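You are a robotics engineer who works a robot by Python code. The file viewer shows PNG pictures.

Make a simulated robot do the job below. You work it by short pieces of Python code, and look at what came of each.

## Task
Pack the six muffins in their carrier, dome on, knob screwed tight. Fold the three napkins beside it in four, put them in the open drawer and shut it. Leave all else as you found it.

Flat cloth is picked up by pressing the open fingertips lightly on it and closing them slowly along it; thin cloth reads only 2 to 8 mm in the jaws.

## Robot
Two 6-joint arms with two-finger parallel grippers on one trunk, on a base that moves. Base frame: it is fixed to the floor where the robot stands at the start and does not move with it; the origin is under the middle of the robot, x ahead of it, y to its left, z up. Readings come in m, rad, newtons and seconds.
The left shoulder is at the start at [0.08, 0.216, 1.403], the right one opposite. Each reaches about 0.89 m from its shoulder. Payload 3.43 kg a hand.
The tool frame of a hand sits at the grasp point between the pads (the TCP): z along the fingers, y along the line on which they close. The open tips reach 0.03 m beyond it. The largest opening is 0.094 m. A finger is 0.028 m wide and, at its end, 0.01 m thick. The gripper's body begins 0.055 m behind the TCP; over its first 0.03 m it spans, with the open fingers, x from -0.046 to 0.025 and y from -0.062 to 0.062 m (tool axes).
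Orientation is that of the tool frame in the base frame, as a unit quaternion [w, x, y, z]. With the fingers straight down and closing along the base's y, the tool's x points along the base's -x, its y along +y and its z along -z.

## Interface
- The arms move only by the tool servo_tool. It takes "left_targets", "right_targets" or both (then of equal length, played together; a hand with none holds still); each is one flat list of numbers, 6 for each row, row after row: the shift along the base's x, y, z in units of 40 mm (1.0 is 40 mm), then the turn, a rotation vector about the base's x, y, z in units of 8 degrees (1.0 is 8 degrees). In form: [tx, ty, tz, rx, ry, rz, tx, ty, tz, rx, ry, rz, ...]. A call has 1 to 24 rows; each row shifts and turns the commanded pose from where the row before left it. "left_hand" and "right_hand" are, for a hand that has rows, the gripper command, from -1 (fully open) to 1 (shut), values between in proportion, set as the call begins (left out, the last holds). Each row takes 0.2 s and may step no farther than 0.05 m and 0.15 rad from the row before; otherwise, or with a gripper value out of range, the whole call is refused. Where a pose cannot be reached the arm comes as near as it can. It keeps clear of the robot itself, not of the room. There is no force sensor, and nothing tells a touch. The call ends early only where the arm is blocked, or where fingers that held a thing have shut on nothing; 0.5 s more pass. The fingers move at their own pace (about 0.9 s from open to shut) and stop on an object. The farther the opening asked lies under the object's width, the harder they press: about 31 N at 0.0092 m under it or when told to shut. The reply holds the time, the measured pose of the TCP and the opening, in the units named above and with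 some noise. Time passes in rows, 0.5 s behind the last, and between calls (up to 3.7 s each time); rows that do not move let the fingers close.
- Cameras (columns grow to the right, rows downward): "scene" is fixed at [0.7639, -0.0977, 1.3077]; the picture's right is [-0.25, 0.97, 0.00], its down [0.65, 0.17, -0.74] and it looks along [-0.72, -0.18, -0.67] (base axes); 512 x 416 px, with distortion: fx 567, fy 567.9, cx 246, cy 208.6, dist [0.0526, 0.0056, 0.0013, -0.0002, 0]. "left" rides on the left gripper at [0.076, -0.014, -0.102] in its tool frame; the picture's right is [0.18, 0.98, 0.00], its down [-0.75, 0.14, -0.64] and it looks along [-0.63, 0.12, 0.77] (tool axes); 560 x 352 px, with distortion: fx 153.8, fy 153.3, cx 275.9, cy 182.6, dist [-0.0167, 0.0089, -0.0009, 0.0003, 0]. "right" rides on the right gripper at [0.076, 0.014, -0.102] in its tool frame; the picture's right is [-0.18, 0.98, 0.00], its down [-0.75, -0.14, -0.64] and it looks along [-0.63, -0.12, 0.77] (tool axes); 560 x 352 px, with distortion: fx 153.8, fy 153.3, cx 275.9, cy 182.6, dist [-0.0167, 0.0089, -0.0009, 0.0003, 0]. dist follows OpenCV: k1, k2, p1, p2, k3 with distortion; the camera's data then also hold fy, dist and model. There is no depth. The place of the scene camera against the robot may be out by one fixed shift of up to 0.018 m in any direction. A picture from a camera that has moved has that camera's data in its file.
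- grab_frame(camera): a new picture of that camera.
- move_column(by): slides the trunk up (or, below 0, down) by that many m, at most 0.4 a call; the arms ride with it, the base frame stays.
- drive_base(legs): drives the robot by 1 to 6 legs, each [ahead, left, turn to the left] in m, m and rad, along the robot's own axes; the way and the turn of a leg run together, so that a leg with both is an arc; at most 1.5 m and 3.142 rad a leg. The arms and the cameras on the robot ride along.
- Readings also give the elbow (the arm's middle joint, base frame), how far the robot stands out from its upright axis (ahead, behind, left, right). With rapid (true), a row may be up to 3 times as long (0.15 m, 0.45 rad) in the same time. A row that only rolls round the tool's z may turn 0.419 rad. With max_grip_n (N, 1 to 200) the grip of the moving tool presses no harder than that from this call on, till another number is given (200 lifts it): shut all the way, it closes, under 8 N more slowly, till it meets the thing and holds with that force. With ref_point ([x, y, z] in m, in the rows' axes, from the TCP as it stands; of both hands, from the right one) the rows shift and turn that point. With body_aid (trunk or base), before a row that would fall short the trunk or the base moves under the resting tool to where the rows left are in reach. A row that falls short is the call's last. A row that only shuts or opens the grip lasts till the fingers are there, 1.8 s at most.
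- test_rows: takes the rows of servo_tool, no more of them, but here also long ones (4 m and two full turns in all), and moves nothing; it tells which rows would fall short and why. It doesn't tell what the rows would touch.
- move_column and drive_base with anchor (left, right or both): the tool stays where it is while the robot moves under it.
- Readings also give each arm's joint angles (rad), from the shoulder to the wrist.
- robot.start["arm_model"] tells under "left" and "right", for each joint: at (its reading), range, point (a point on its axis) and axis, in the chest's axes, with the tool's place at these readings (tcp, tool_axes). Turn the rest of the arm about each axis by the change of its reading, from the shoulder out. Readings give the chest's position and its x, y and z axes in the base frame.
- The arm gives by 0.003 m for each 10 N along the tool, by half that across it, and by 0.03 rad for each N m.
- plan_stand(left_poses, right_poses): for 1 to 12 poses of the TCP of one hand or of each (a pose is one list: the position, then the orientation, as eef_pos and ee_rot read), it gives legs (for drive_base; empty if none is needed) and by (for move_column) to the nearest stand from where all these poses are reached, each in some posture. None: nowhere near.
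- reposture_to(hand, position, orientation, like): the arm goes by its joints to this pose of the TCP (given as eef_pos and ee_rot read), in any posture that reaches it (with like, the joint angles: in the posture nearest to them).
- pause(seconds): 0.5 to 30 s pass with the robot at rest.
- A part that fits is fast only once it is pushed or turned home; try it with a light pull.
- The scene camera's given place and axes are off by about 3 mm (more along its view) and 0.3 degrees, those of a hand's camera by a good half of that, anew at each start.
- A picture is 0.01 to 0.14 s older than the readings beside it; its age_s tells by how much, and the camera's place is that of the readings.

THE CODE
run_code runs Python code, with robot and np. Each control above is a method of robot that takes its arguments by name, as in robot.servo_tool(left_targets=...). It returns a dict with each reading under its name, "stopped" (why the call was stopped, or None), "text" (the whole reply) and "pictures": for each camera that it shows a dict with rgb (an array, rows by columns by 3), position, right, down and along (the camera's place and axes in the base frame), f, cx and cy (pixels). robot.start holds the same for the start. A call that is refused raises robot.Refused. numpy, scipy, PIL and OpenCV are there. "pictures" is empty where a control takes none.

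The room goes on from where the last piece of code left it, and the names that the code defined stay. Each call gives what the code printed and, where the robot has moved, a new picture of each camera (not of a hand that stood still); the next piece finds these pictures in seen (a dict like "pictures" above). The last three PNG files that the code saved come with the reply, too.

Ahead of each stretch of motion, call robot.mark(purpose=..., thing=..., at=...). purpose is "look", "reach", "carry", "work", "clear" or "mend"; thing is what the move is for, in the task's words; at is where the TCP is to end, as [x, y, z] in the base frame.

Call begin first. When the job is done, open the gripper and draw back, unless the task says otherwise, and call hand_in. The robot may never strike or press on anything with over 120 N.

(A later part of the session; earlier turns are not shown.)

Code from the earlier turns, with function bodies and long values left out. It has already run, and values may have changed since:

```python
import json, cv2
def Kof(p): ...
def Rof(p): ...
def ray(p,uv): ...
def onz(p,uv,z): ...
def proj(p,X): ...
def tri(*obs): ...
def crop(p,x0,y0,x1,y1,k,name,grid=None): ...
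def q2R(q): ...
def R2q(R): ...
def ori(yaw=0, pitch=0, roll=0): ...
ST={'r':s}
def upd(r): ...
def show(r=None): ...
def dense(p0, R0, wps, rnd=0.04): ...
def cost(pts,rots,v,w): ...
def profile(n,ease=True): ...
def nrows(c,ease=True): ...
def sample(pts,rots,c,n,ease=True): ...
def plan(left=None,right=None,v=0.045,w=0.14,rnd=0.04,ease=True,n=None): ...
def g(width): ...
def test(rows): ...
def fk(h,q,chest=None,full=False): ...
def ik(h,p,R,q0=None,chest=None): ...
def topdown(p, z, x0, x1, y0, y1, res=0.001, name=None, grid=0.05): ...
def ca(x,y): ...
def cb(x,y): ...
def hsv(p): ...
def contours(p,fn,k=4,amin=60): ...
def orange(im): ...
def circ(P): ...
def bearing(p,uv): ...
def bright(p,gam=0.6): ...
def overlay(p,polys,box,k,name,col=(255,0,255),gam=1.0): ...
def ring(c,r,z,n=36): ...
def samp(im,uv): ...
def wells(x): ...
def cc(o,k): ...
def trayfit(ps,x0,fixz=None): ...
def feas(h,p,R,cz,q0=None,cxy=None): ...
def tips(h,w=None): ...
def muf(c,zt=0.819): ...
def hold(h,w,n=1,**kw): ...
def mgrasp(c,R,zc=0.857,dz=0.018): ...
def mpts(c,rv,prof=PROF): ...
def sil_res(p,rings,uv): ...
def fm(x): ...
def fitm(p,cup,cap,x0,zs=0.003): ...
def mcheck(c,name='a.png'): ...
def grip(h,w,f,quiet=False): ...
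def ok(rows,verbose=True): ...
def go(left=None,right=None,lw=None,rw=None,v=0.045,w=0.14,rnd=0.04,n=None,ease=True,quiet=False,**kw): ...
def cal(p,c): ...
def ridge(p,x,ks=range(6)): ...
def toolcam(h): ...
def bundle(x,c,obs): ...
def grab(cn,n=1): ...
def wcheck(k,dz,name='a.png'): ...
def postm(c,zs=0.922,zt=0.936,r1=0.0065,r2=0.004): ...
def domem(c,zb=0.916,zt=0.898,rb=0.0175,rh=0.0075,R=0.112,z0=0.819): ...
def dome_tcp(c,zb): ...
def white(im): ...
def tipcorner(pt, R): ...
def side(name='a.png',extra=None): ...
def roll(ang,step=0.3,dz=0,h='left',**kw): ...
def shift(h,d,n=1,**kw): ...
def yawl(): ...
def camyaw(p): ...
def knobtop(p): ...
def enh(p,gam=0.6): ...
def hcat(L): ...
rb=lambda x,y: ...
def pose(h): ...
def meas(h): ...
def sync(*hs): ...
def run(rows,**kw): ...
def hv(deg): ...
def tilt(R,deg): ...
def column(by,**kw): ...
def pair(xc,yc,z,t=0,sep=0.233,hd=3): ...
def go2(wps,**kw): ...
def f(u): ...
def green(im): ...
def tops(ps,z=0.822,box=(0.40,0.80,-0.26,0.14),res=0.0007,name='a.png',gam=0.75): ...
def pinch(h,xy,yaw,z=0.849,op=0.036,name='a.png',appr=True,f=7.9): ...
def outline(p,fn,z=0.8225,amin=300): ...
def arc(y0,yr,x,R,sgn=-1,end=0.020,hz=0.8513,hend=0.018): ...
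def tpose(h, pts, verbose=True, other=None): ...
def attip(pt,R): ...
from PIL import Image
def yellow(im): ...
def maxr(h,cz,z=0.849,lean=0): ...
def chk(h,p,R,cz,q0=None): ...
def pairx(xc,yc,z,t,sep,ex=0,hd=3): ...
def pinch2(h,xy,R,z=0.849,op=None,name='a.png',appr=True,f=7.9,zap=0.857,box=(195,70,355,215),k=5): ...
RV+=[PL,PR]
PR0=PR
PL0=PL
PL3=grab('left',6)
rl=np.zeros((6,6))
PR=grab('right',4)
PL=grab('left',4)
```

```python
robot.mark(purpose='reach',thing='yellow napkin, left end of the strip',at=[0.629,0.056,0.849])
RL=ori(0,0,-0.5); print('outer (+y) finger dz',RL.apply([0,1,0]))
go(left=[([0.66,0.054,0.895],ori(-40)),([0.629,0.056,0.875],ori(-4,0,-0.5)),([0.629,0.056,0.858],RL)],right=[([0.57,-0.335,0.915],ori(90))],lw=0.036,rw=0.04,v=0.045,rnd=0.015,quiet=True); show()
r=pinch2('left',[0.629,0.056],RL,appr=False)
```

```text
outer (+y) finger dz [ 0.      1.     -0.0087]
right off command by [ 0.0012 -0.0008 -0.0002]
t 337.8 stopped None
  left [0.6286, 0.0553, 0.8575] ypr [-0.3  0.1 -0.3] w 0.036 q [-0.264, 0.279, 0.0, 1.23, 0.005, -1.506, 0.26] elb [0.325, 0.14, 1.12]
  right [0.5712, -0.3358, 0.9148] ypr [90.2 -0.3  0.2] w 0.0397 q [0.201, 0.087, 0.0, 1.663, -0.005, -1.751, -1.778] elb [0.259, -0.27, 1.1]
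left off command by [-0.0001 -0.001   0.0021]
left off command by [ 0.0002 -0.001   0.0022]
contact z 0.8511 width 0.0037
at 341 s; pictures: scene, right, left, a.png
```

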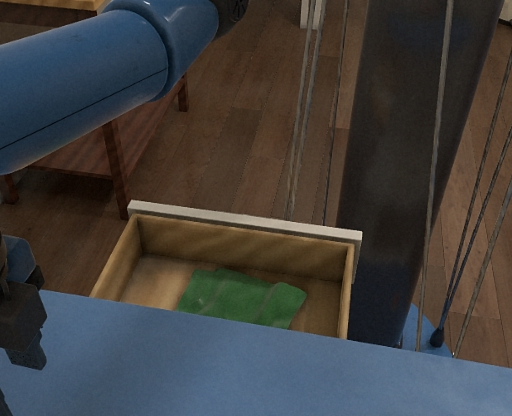

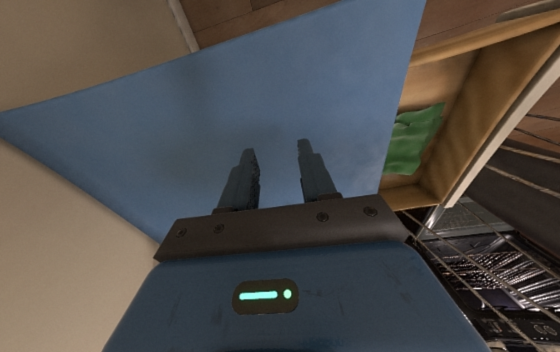

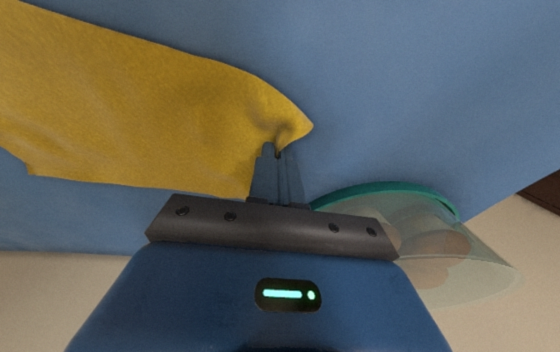

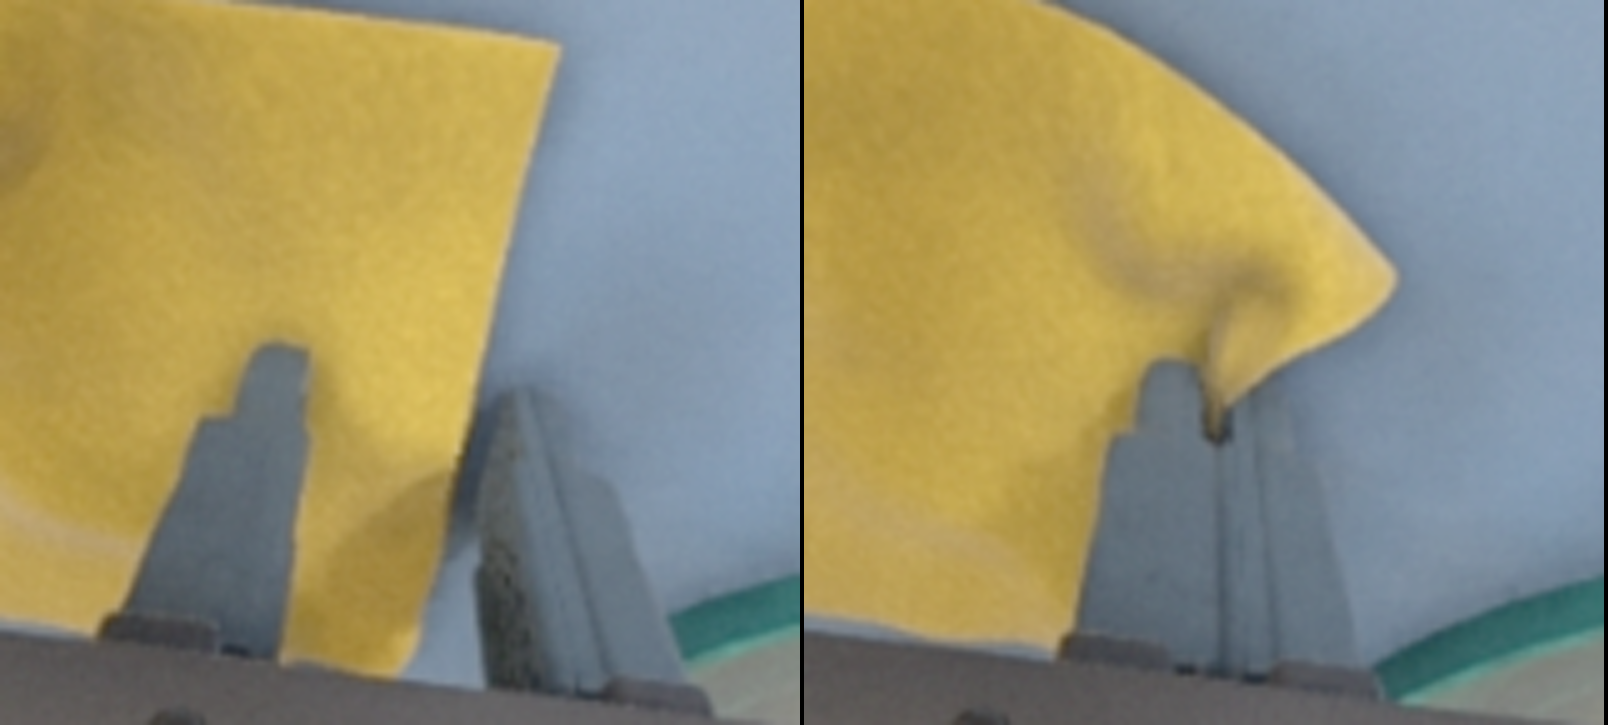

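```python
PL=grab('left',4)
Image.fromarray(topdown(enh(PL,0.75),0.824,0.52,0.74,-0.23,0.11,0.0003,grid=0.02)).save('a.png')
```

```text
at 341 s; pictures: a.png
```

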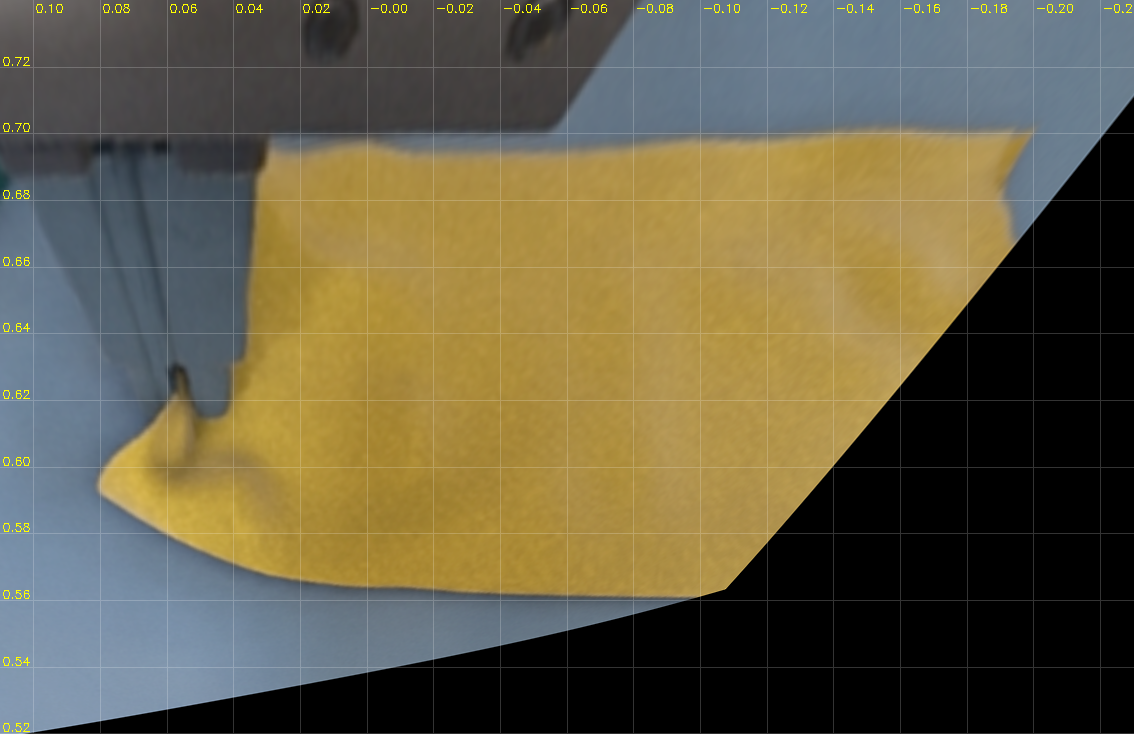

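```python
robot.mark(purpose='work',thing='yellow napkin: second fold',at=[0.631,-0.165,0.865])
yf=-0.060; r_=0.106; hz=0.8513
W=[([0.629+0.002*a/150,yf+r_*np.cos(np.radians(a)),hz+r_*np.sin(np.radians(a))],ori(0,2*a/150)) for a in (28,60,90,120)]+[([0.631,-0.152,0.882],ori(0,2))]
go(left=W,v=0.025,rnd=0.025,quiet=True); show()
PL=grab('left',4);PR=grab('right',4)
Image.fromarray(hcat([topdown(enh(p,0.75),0.825,0.52,0.74,-0.23,-0.02,0.0003,grid=0.02) for p in (PL,)])).save('a.png')
crop(enh(PL,0.8),190,50,400,215,6,'b.png',grid=20);
```

```text
t 344.3 stopped None
  left [0.631, -0.1525, 0.8814] ypr [-0.1  1.9  0.2] w 0.004 q [-0.649, 0.599, 0.0, 0.792, -0.026, -1.367, 0.658] elb [0.381, 0.033, 1.18]
  right [0.5711, -0.3356, 0.9149] ypr [90.2 -0.3  0.2] w 0.0397 q [0.201, 0.087, 0.0, 1.662, -0.005, -1.751, -1.778] elb [0.259, -0.27, 1.1]
at 344 s; pictures: scene, left, a.png, b.png
```

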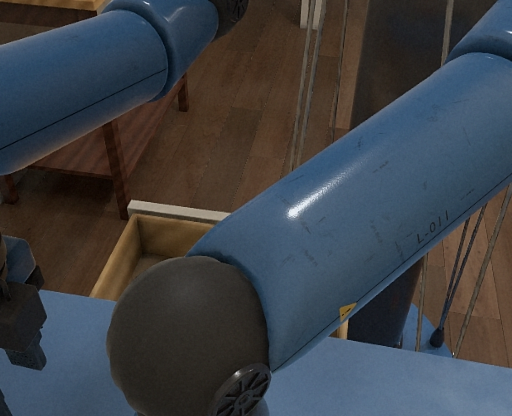

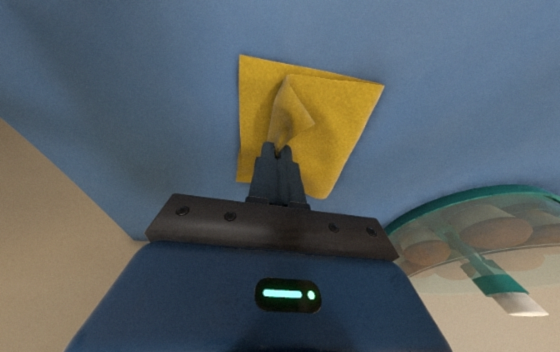

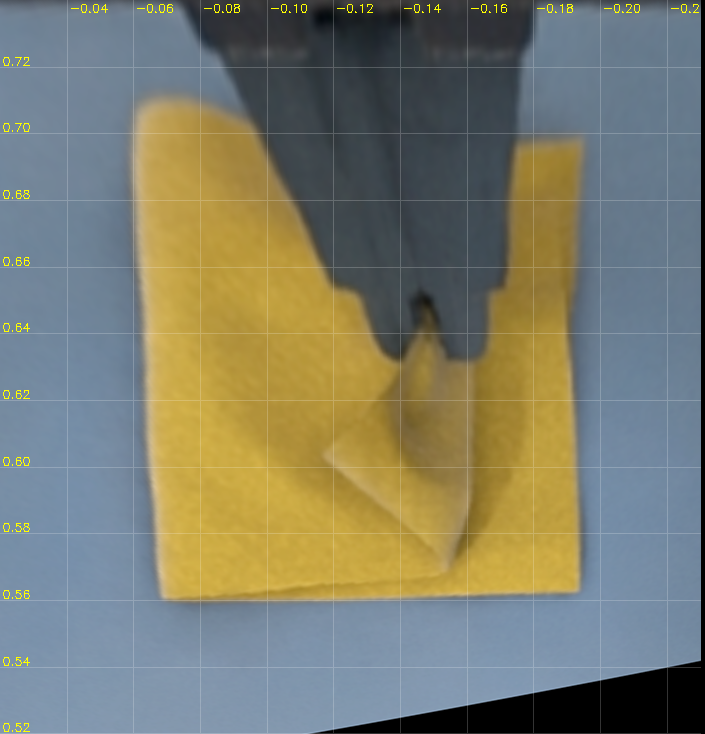

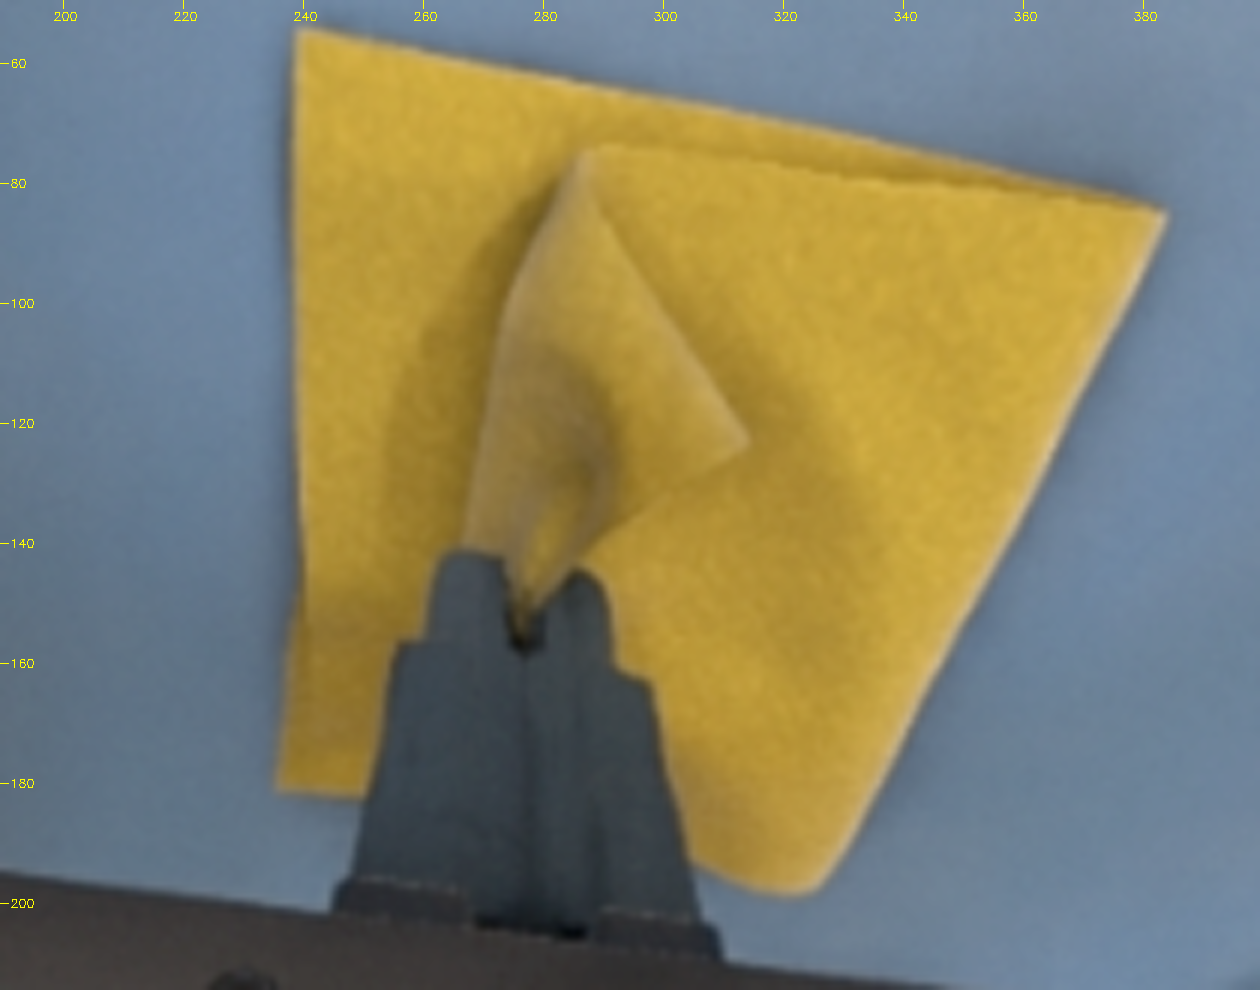

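```python
go(left=[([0.629,-0.156,0.865],ori(0,2))],v=0.015,quiet=True)
rows=plan(left=[([0.625,-0.196,0.864],ori(0,4,-4)),([0.622,-0.200,0.90],ori(0,4,-4))],v=0.016,rnd=0.008)
rows['left']=np.vstack([np.zeros((2,6)),rows['left']]); print(len(rows['left']),ok(rows))
if ok(rows):
    run(rows,lw=0.018,max_grip_n=200,quiet=True); show()
PL=grab('left',4)
Image.fromarray(hcat([topdown(enh(p,0.75),0.825,0.52,0.74,-0.23,-0.02,0.0003,grid=0.02) for p in (PL,)])).save('a.png')
crop(enh(PL,0.8),220,40,430,215,6,'b.png',grid=20);
```

```text
8 True
t 347.5 stopped None
  left [0.6214, -0.2006, 0.8994] ypr [-0.3  4.1 -3.9] w 0.018 q [-0.716, 0.614, 0.0, 0.822, 0.005, -1.339, 0.71] elb [0.374, 0.018, 1.183]
  right [0.5712, -0.3359, 0.9148] ypr [90.2 -0.3  0.2] w 0.0397 q [0.201, 0.087, 0.0, 1.662, -0.005, -1.751, -1.778] elb [0.259, -0.27, 1.1]
at 347 s; pictures: scene, left, a.png, b.png
```

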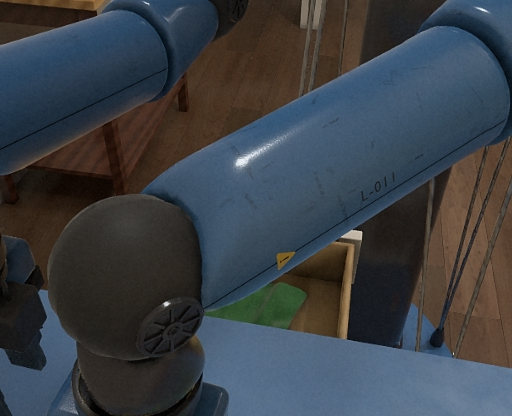

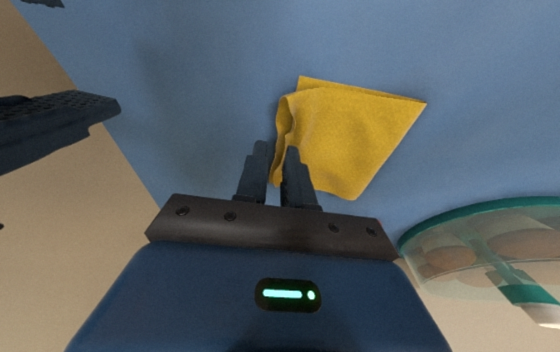

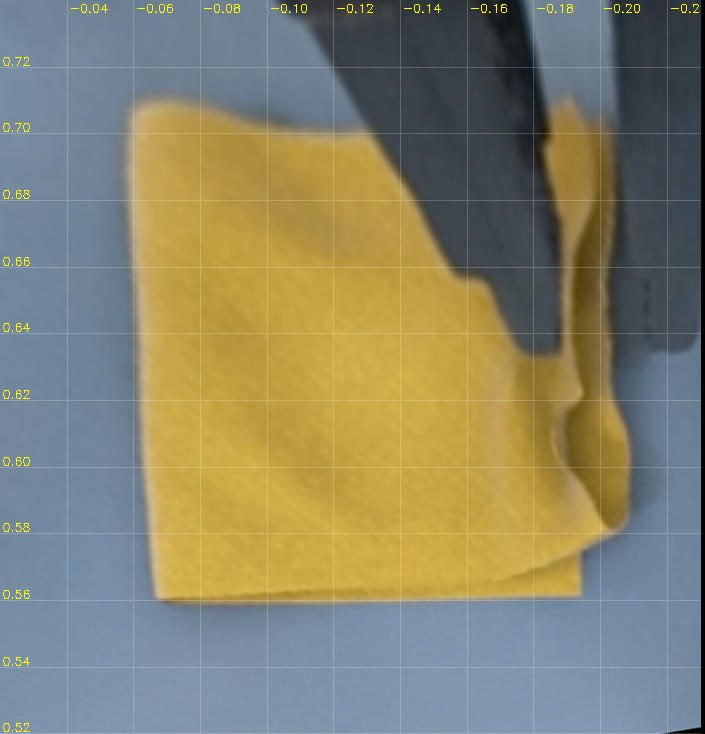

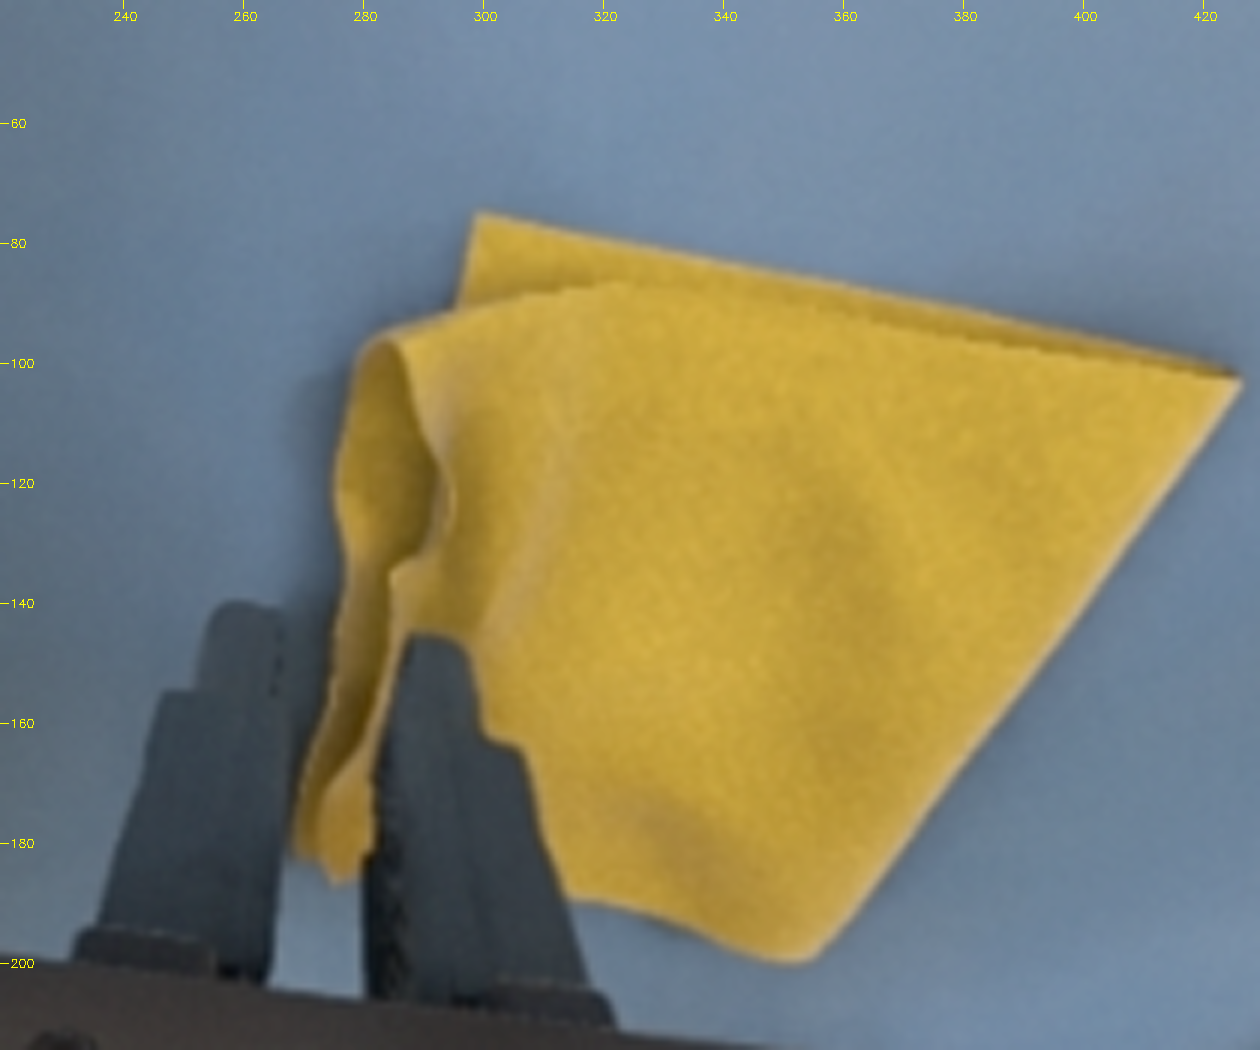

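```python
RV+=[PL0,PL3,PR0]
c3=np.array([[0.82,-0.02,0.85]])
tiles=[]
for i,p in enumerate(RV):
    uv=proj(p,c3)[0]; d=np.linalg.norm(p['position']-c3[0]); 
    print(i,np.round(p['position'],3),np.round(uv),round(d,3))
def persp(p,c=c3[0],half=0.115,n=460,gam=0.6,up=(0,0,1)):
    # virtual pinhole view from the camera's place, aimed at c, upright
    o=p['position']; a=c-o; d=np.linalg.norm(a); a=a/d
    r=np.cross(a,up); r/=np.linalg.norm(r); dn=np.cross(a,r)
    g=np.linspace(-half,half,n); U,V=np.meshgrid(g,g)
    W=c+U.reshape(-1,1)*r+V.reshape(-1,1)*dn
    uv=proj(p,W)
    im=cv2.remap(enh(p,gam)['rgb'],uv[:,0].reshape(n,n).astype(np.float32),uv[:,1].reshape(n,n).astype(np.float32),cv2.INTER_CUBIC)
    return im,(o,c,r,dn,half,n)
T=[]
for i,p in enumerate(RV):
    im,_=persp(p,n=300); cv2.putText(im,str(i),(5,20),0,0.7,(255,255,0),2); T.append(im)
while len(T)%6: T.append(np.zeros_like(T[0]))
Image.fromarray(np.vstack([np.hstack(T[i:i+6]) for i in range(0,len(T),6)])).save('a.png')
```

```text
0 [ 0.655 -0.366  1.188] 200.0 0.511
1 [ 0.372 -0.399  1.173] 286.0 0.67
2 [ 0.741 -0.303  1.058] 202.0 0.36
3 [ 0.734 -0.235  0.998] 199.0 0.275
4 [ 0.73  -0.229  0.954] 188.0 0.25
5 [0.439 0.129 1.204] 322.0 0.541
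6 [ 0.456 -0.261  1.206] 238.0 0.563
7 [0.671 0.129 0.992] 332.0 0.255
8 [ 0.69  -0.263  0.994] 239.0 0.311
9 [ 0.557 -0.267  1.003] 43.0 0.392
10 [0.455 0.067 1.002] 408.0 0.405
11 [0.485 0.124 1.066] 408.0 0.424
12 [ 0.504 -0.272  1.068] 169.0 0.459
13 [0.671 0.132 0.997] 349.0 0.258
14 [0.676 0.129 0.994] 348.0 0.253
15 [ 0.704 -0.269  0.998] 234.0 0.312
at 347 s; pictures: a.png
```

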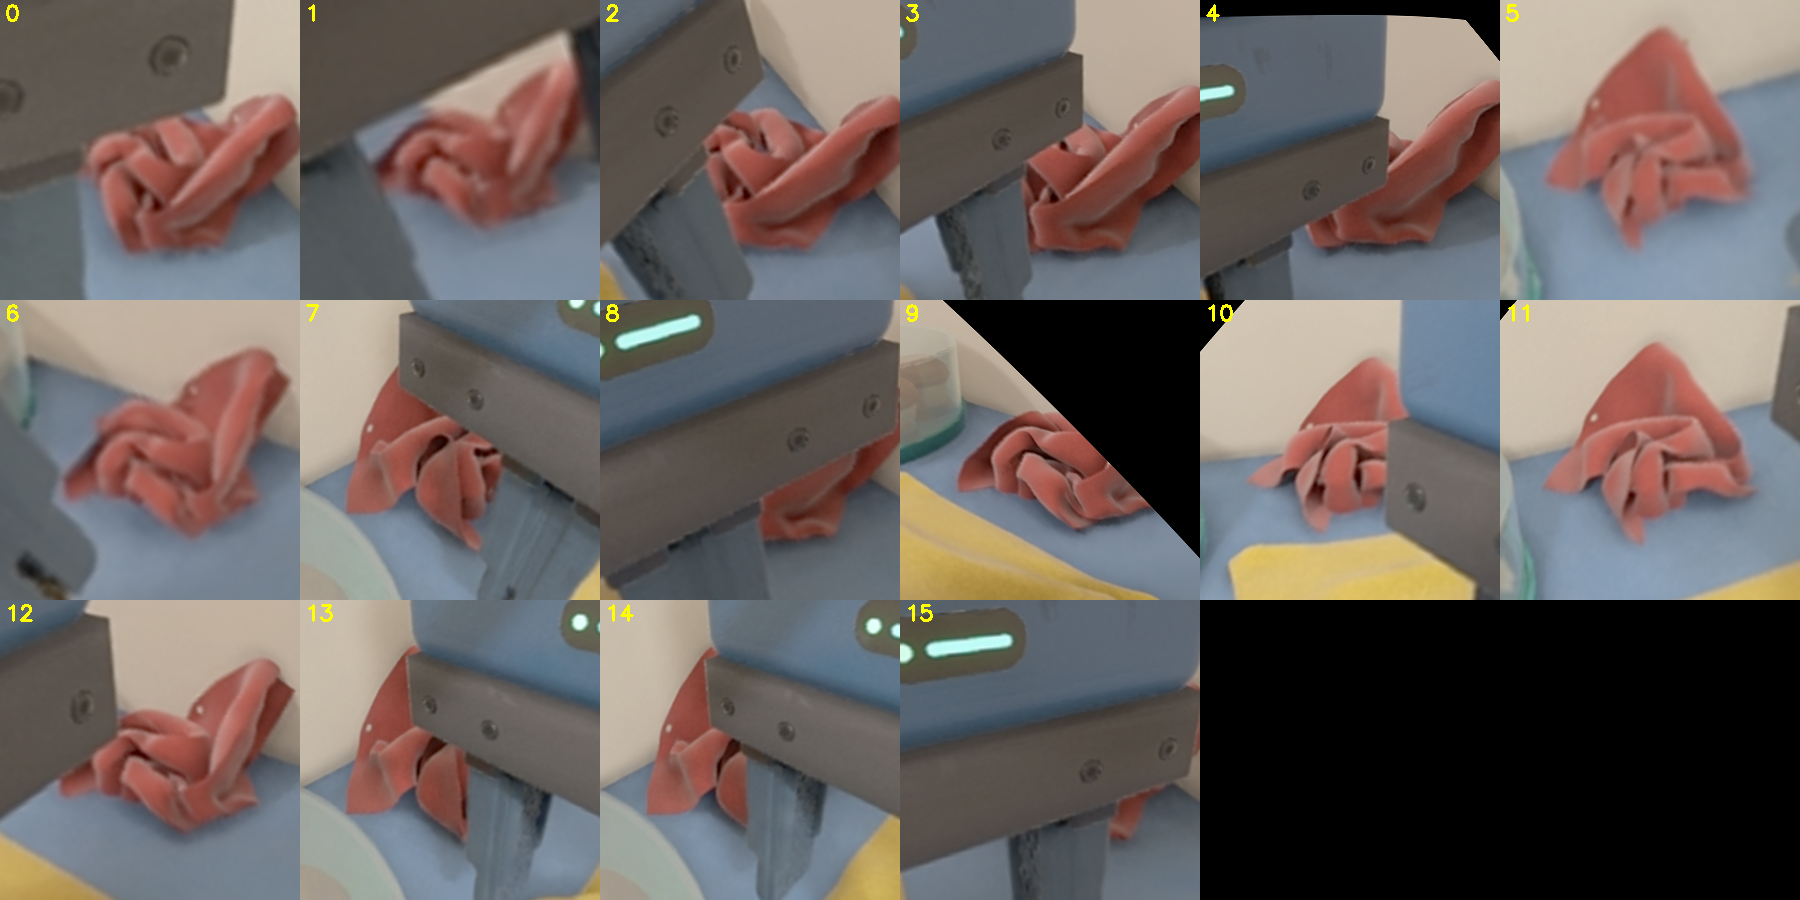

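```python
def dpath(x=0.335,y0=-0.295,zb=0.728,roll=(-18,-20,-22,-25),yaw=3):
    tips=[(x,y0,zb+0.125),(x,y0+0.03,zb+0.094),(x,y0+0.075,zb+0.057),(x,y0+0.113,zb+0.018)]
    return [attip(t,ori(yaw,0,r)) for t,r in zip(tips,roll)]
pre=[([0.574,-0.131,0.87],ori(90)),([0.56,-0.14,0.99],tilt(ori(80),8)),([0.40,-0.24,0.99],ori(25,14,-10)),attip((0.34,-0.29,0.92),ori(3,4,-16))]
print(ST['r']['chest position'])
tpose('right',pre+dpath()+[attip((0.335,-0.15,0.744),ori(3,0,-25))])
for w in pre+dpath(): print(np.round(w[0],3),chk('right',w[0],w[1],1.458))
```

```text
[0.1135, -0.0401, 1.4577]
right hand would fall short: row 1, 2, 3 (row 1: the arm would meet the other arm; short by 0.133 m and 0.0 rad; another posture of the arm reaches the last pose; with body_aid the robot looks for a place from which the rows are in reach)
[ 0.574 -0.131  0.87 ] (0.0, [-0.32, 0.13, 1.47, 0.0, -1.6, -1.25])
[ 0.56 -0.14  0.99] (0.0, [-0.33, 0.04, 1.95, -0.05, -1.86, -1.08])
[ 0.4  -0.24  0.99] (0.0, [-0.18, -0.57, 2.42, -0.11, -1.57, -0.25])
[ 0.338 -0.282  0.949] (0.0, [-0.23, -0.65, 2.33, -0.29, -1.66, 0.16])
[ 0.335 -0.286  0.882] (0.0, [-0.24, -0.59, 2.09, -0.31, -1.56, 0.2])
[ 0.334 -0.255  0.85 ] (0.0, [-0.48, -0.54, 1.95, -0.32, -1.57, 0.45])
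[ 0.334 -0.209  0.813] (0.0, [-0.73, -0.42, 1.76, -0.3, -1.58, 0.71])
[ 0.334 -0.169  0.773] (0.0, [-0.9, -0.29, 1.52, -0.28, -1.57, 0.9])
at 347 s; pictures: scene
```

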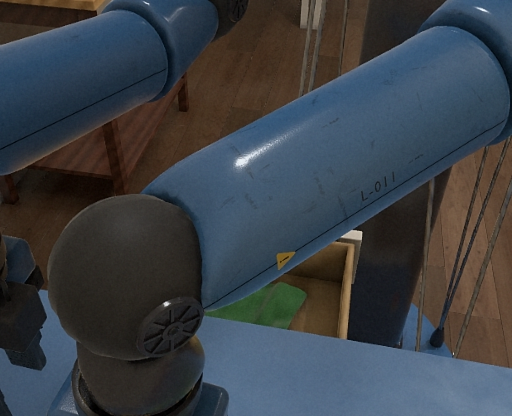

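```python
RR=ori(90,0,-2.5); v_=RR.apply([0,1,0]); print('tool +y',v_)   # outer finger is the one at -x
assert v_[0]<0 and v_[2]<0
L=[([0.64,-0.08,0.935],ori(0,10)),([0.70,0.05,0.965],ori(-5,25))]
Rw=[([0.572,-0.26,0.91],ori(90)),([0.574,-0.135,0.895],RR),([0.574,-0.131,0.875],RR)]
robot.mark(purpose='reach',thing='folded yellow napkin, at its folded edge',at=[0.574,-0.131,0.85])
rows=plan(left=L,right=Rw,v=0.045,rnd=0.02); n=len(rows['left'])
rl=plan(left=L,v=0.045)['left']; rr=plan(right=Rw,v=0.04,rnd=0.02)['right']; 
N=max(len(rl),len(rr)+2); rows={'left':np.vstack([rl,np.zeros((N-len(rl),6))]),'right':np.vstack([np.zeros((N-len(rr),6)),rr])}
print(N,ok(rows))
if ok(rows):
    run(rows,lw=0.05,rw=0.039,quiet=True); show()
PR=grab('right',4);PL=grab('left',8); RV.append(PL)
Image.fromarray(topdown(enh(PR,0.7),0.825,0.52,0.74,-0.23,-0.02,0.0003,grid=0.02)).save('a.png')
Image.fromarray(persp(PL,n=800)[0]).save('b.png')
```

```text
tool +y [-0.999   0.     -0.0436]
9 True
left off command by [ 0.0003 -0.0012 -0.0001]
right off command by [ 0.     -0.0014 -0.0001]
t 349.7 stopped None
  left [0.7003, 0.0488, 0.9649] ypr [-5.3 25.1  0.2] w 0.0502 q [-0.272, 0.229, 0.0, 1.576, -0.086, -1.374, 0.185] elb [0.308, 0.143, 1.113]
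  right [0.574, -0.1324, 0.8749] ypr [90.  -0.2 -2.5] w 0.0397 q [-0.328, 0.103, 0.0, 1.517, -0.019, -1.581, -1.248] elb [0.262, -0.232, 1.101]
at 350 s; pictures: scene, right, left, a.png, b.png
```

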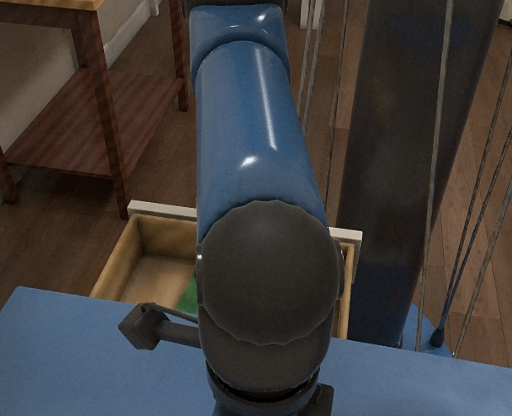

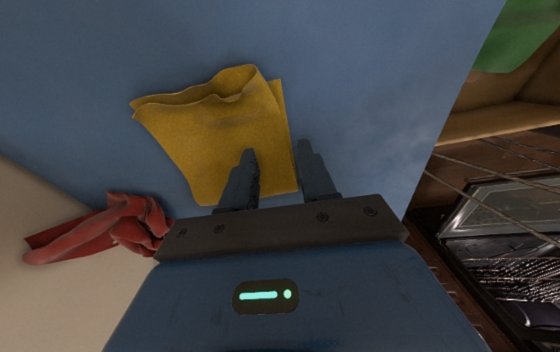

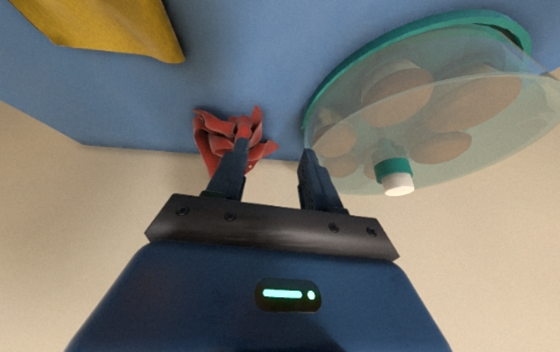

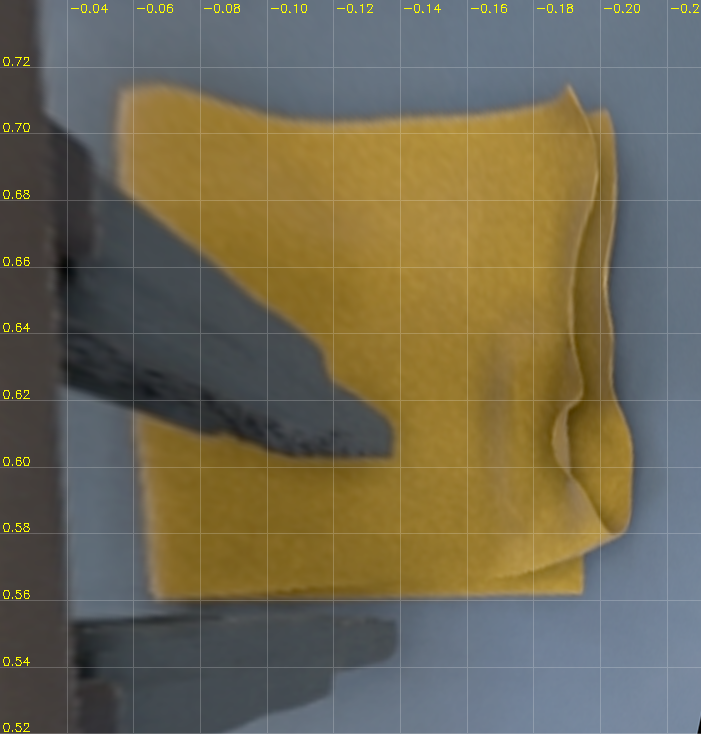

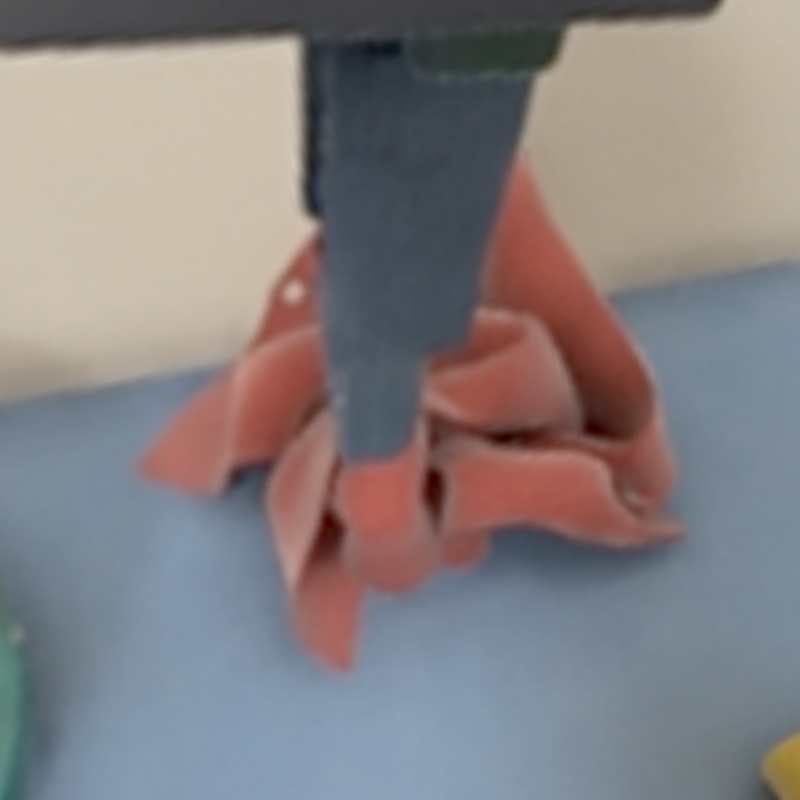

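```python
r=pinch2('right',[0.573,-0.130],RR,z=0.8495,op=0.039,zap=0.859,box=(180,50,380,215),k=4)
```

```text
right off command by [ 0.001  -0.0012 -0.0002]
right off command by [ 0.0009 -0.0008  0.002 ]
right off command by [ 0.0017 -0.0007  0.0026]
contact z 0.8515 width 0.0071
at 354 s; pictures: scene, right, a.png
```

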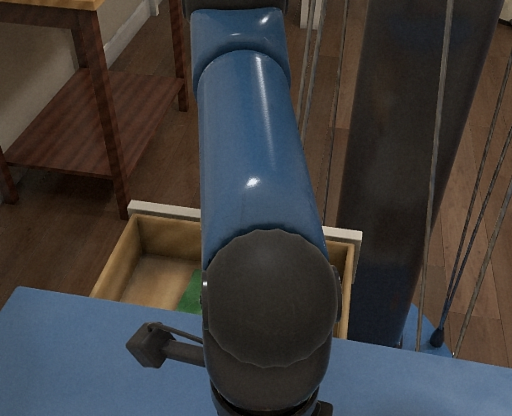

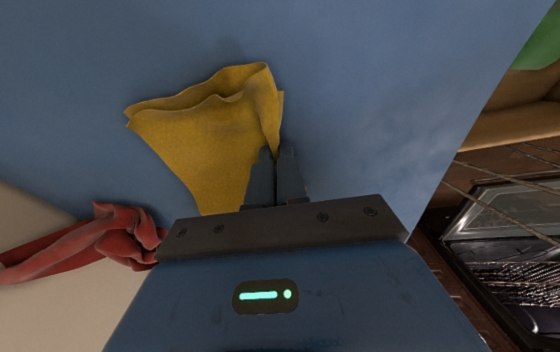

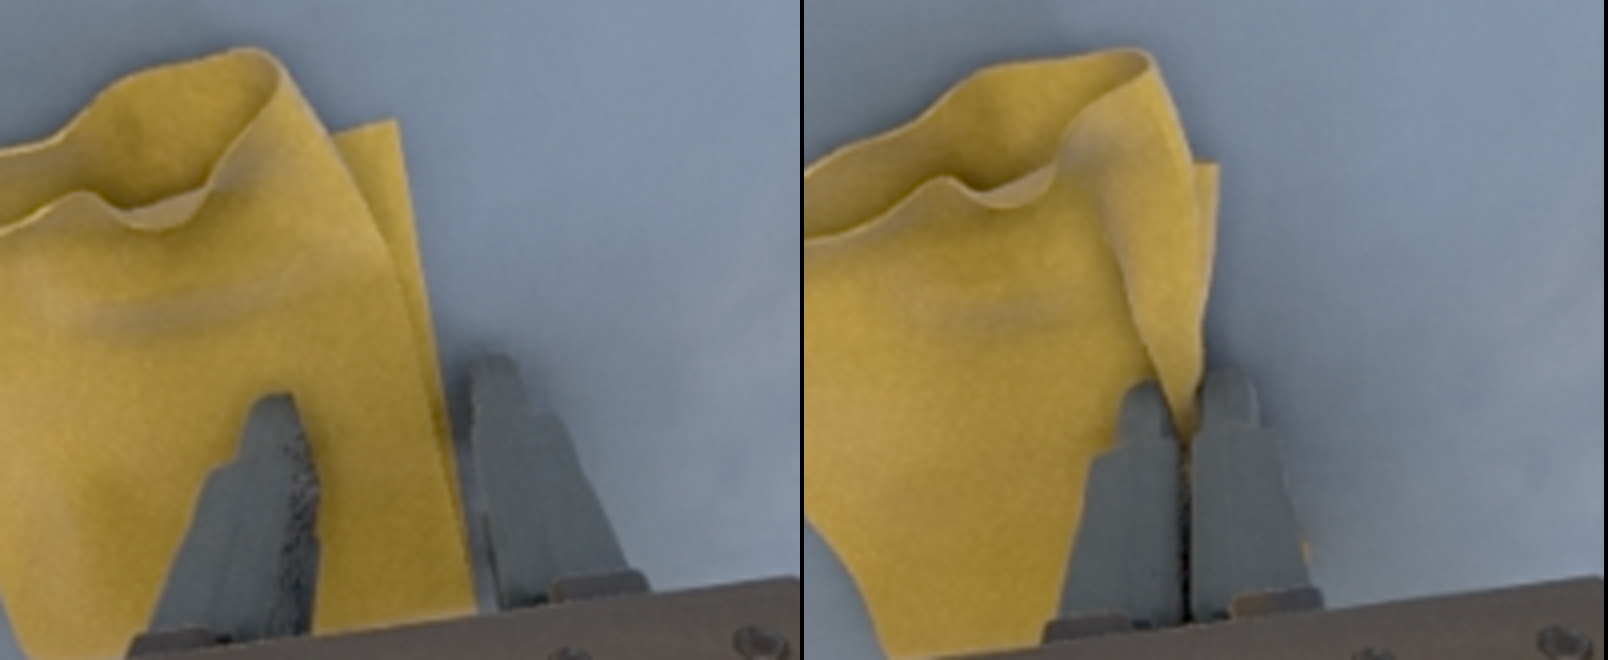

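```python
robot.mark(purpose='carry',thing='folded yellow napkin to the drawer',at=[0.334,-0.169,0.773])
W=[([0.578,-0.132,0.93],tilt(ori(90),3)),([0.555,-0.145,0.99],tilt(ori(78),8)),([0.44,-0.225,0.995],ori(32,14,-10)),attip((0.355,-0.28,0.945),ori(6,7,-15))]
go(right=W,v=0.035,w=0.11,rnd=0.04,rw=0,max_grip_n=12,quiet=True); show()
S=grab('scene',1);PR=grab('right',1)
Image.fromarray(hcat([crop(enh(S,0.6),60,60,380,400,3,'b.png'),crop(enh(PR,0.7),160,20,400,215,5,'b.png',grid=20)])).save('b.png')
```

```text
right off command by [ 0.0006 -0.0017  0.0003]
t 358.2 stopped None
  left [0.6999, 0.049, 0.9649] ypr [-5.3 25.1  0.2] w 0.0502 q [-0.274, 0.229, 0.0, 1.576, -0.086, -1.375, 0.185] elb [0.308, 0.143, 1.113]
  right [0.3513, -0.2743, 0.9741] ypr [  6.    6.9 -15. ] w 0.0047 q [-0.243, -0.632, 0.0, 2.405, -0.276, -1.686, 0.106] elb [0.013, -0.299, 1.144]
at 359 s; pictures: scene, right
```

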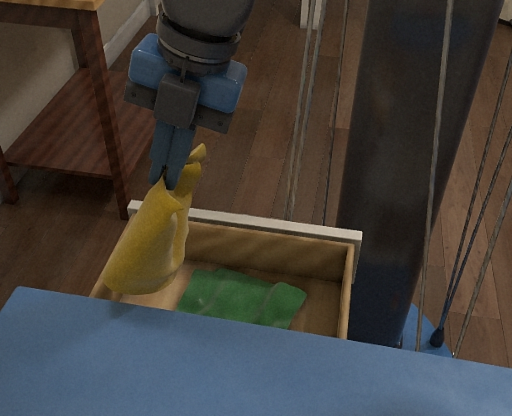

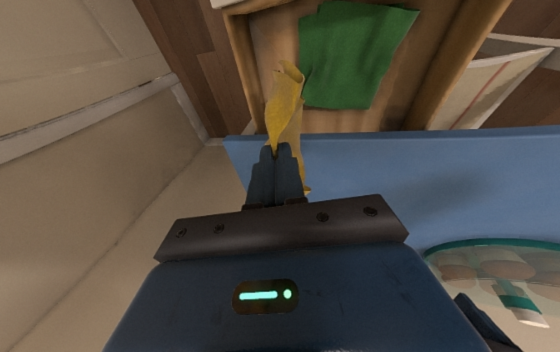

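```python
S=grab('scene',3);PR=grab('right',3)
Image.fromarray(hcat([crop(enh(S,0.6),70,120,250,320,5,'b.png',grid=20),crop(enh(PR,0.6),230,40,350,210,6,'b.png',grid=20)])).save('c.png')
print(PR['position'])
```

```text
[ 0.2605 -0.2429  1.0598]
at 359 s; pictures: b.png, c.png
```

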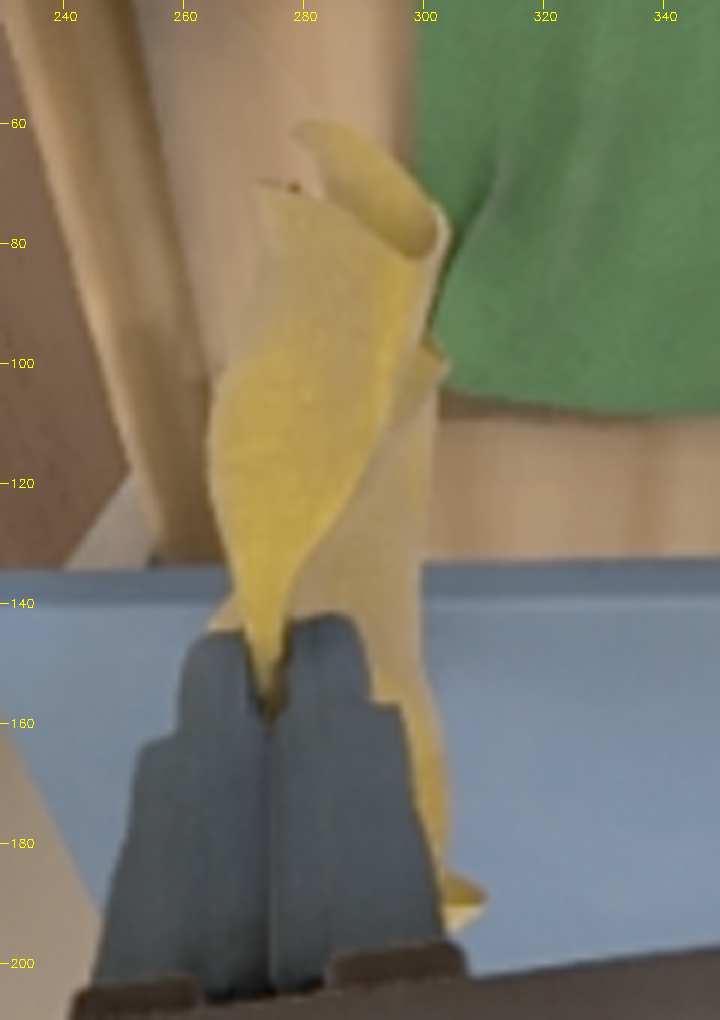

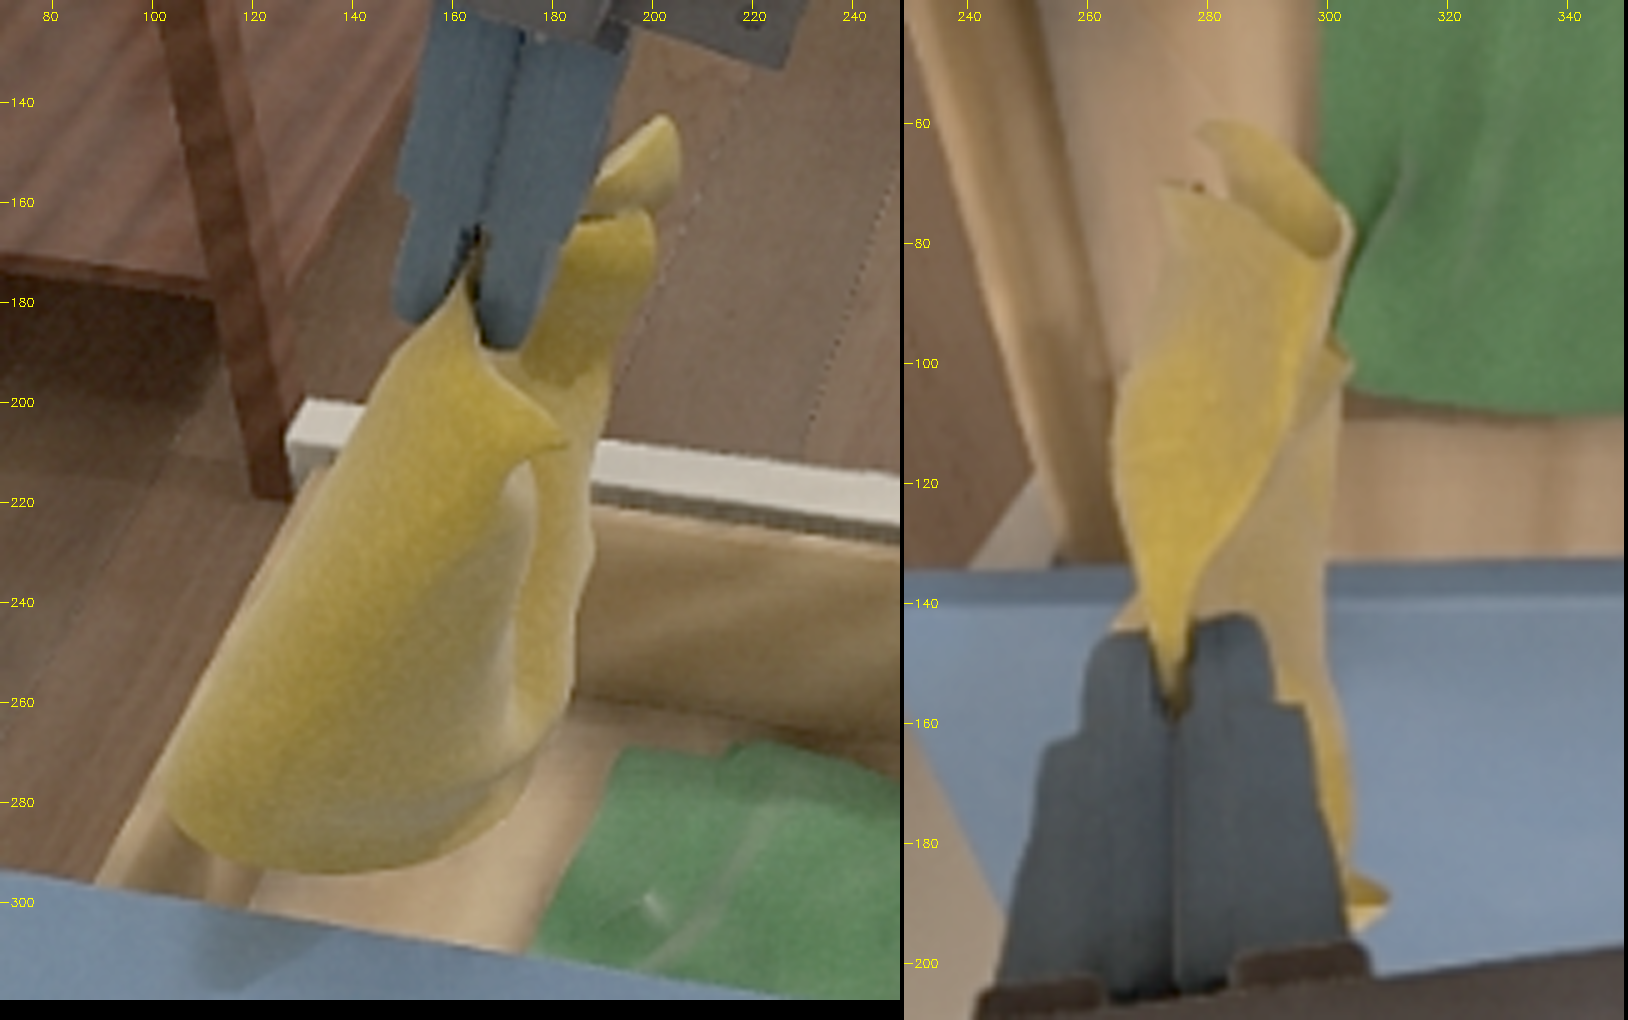

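```python
print(np.round(onz(S,np.array([[103,278],[140,294],[175,272]]),0.84),3))
zb=0.727; x=0.333
W=[attip((x,-0.275,zb+0.17),ori(3,2,-16)),attip((x,-0.268,zb+0.125),ori(3,0,-18)),attip((x,-0.247,zb+0.094),ori(3,0,-21)),attip((x,-0.214,zb+0.055),ori(3,0,-24)),attip((x,-0.187,zb+0.019),ori(3,0,-26))]
go(right=W,v=0.022,rnd=0.02,quiet=True); show()
S=grab('scene',3);PR=grab('right',3)
Image.fromarray(hcat([crop(enh(S,0.6),100,200,380,350,4,'b.png',grid=20),crop(enh(PR,0.6),130,20,380,215,3,'b.png',grid=20)])).save('c.png')
tops([PR,S],z=0.735,box=(0.23,0.44,-0.36,-0.10),res=0.0004,name='a.png',gam=0.6)
```

```text
[[ 0.41  -0.341  0.84 ]
 [ 0.42  -0.294  0.84 ]
 [ 0.383 -0.27   0.84 ]]
right off command by [ 0.0013 -0.0008 -0.0002]
t 361.6 stopped None
  left [0.7, 0.0491, 0.9648] ypr [-5.3 25.1  0.2] w 0.0502 q [-0.274, 0.229, 0.0, 1.576, -0.086, -1.375, 0.185] elb [0.308, 0.143, 1.113]
  right [0.3336, -0.1747, 0.7728] ypr [  3.   -0.2 -26.1] w 0.0047 q [-0.899, -0.286, 0.0, 1.511, -0.295, -1.576, 0.892] elb [0.15, -0.308, 1.1]
at 362 s; pictures: scene, right, b.png, c.png, a.png
```

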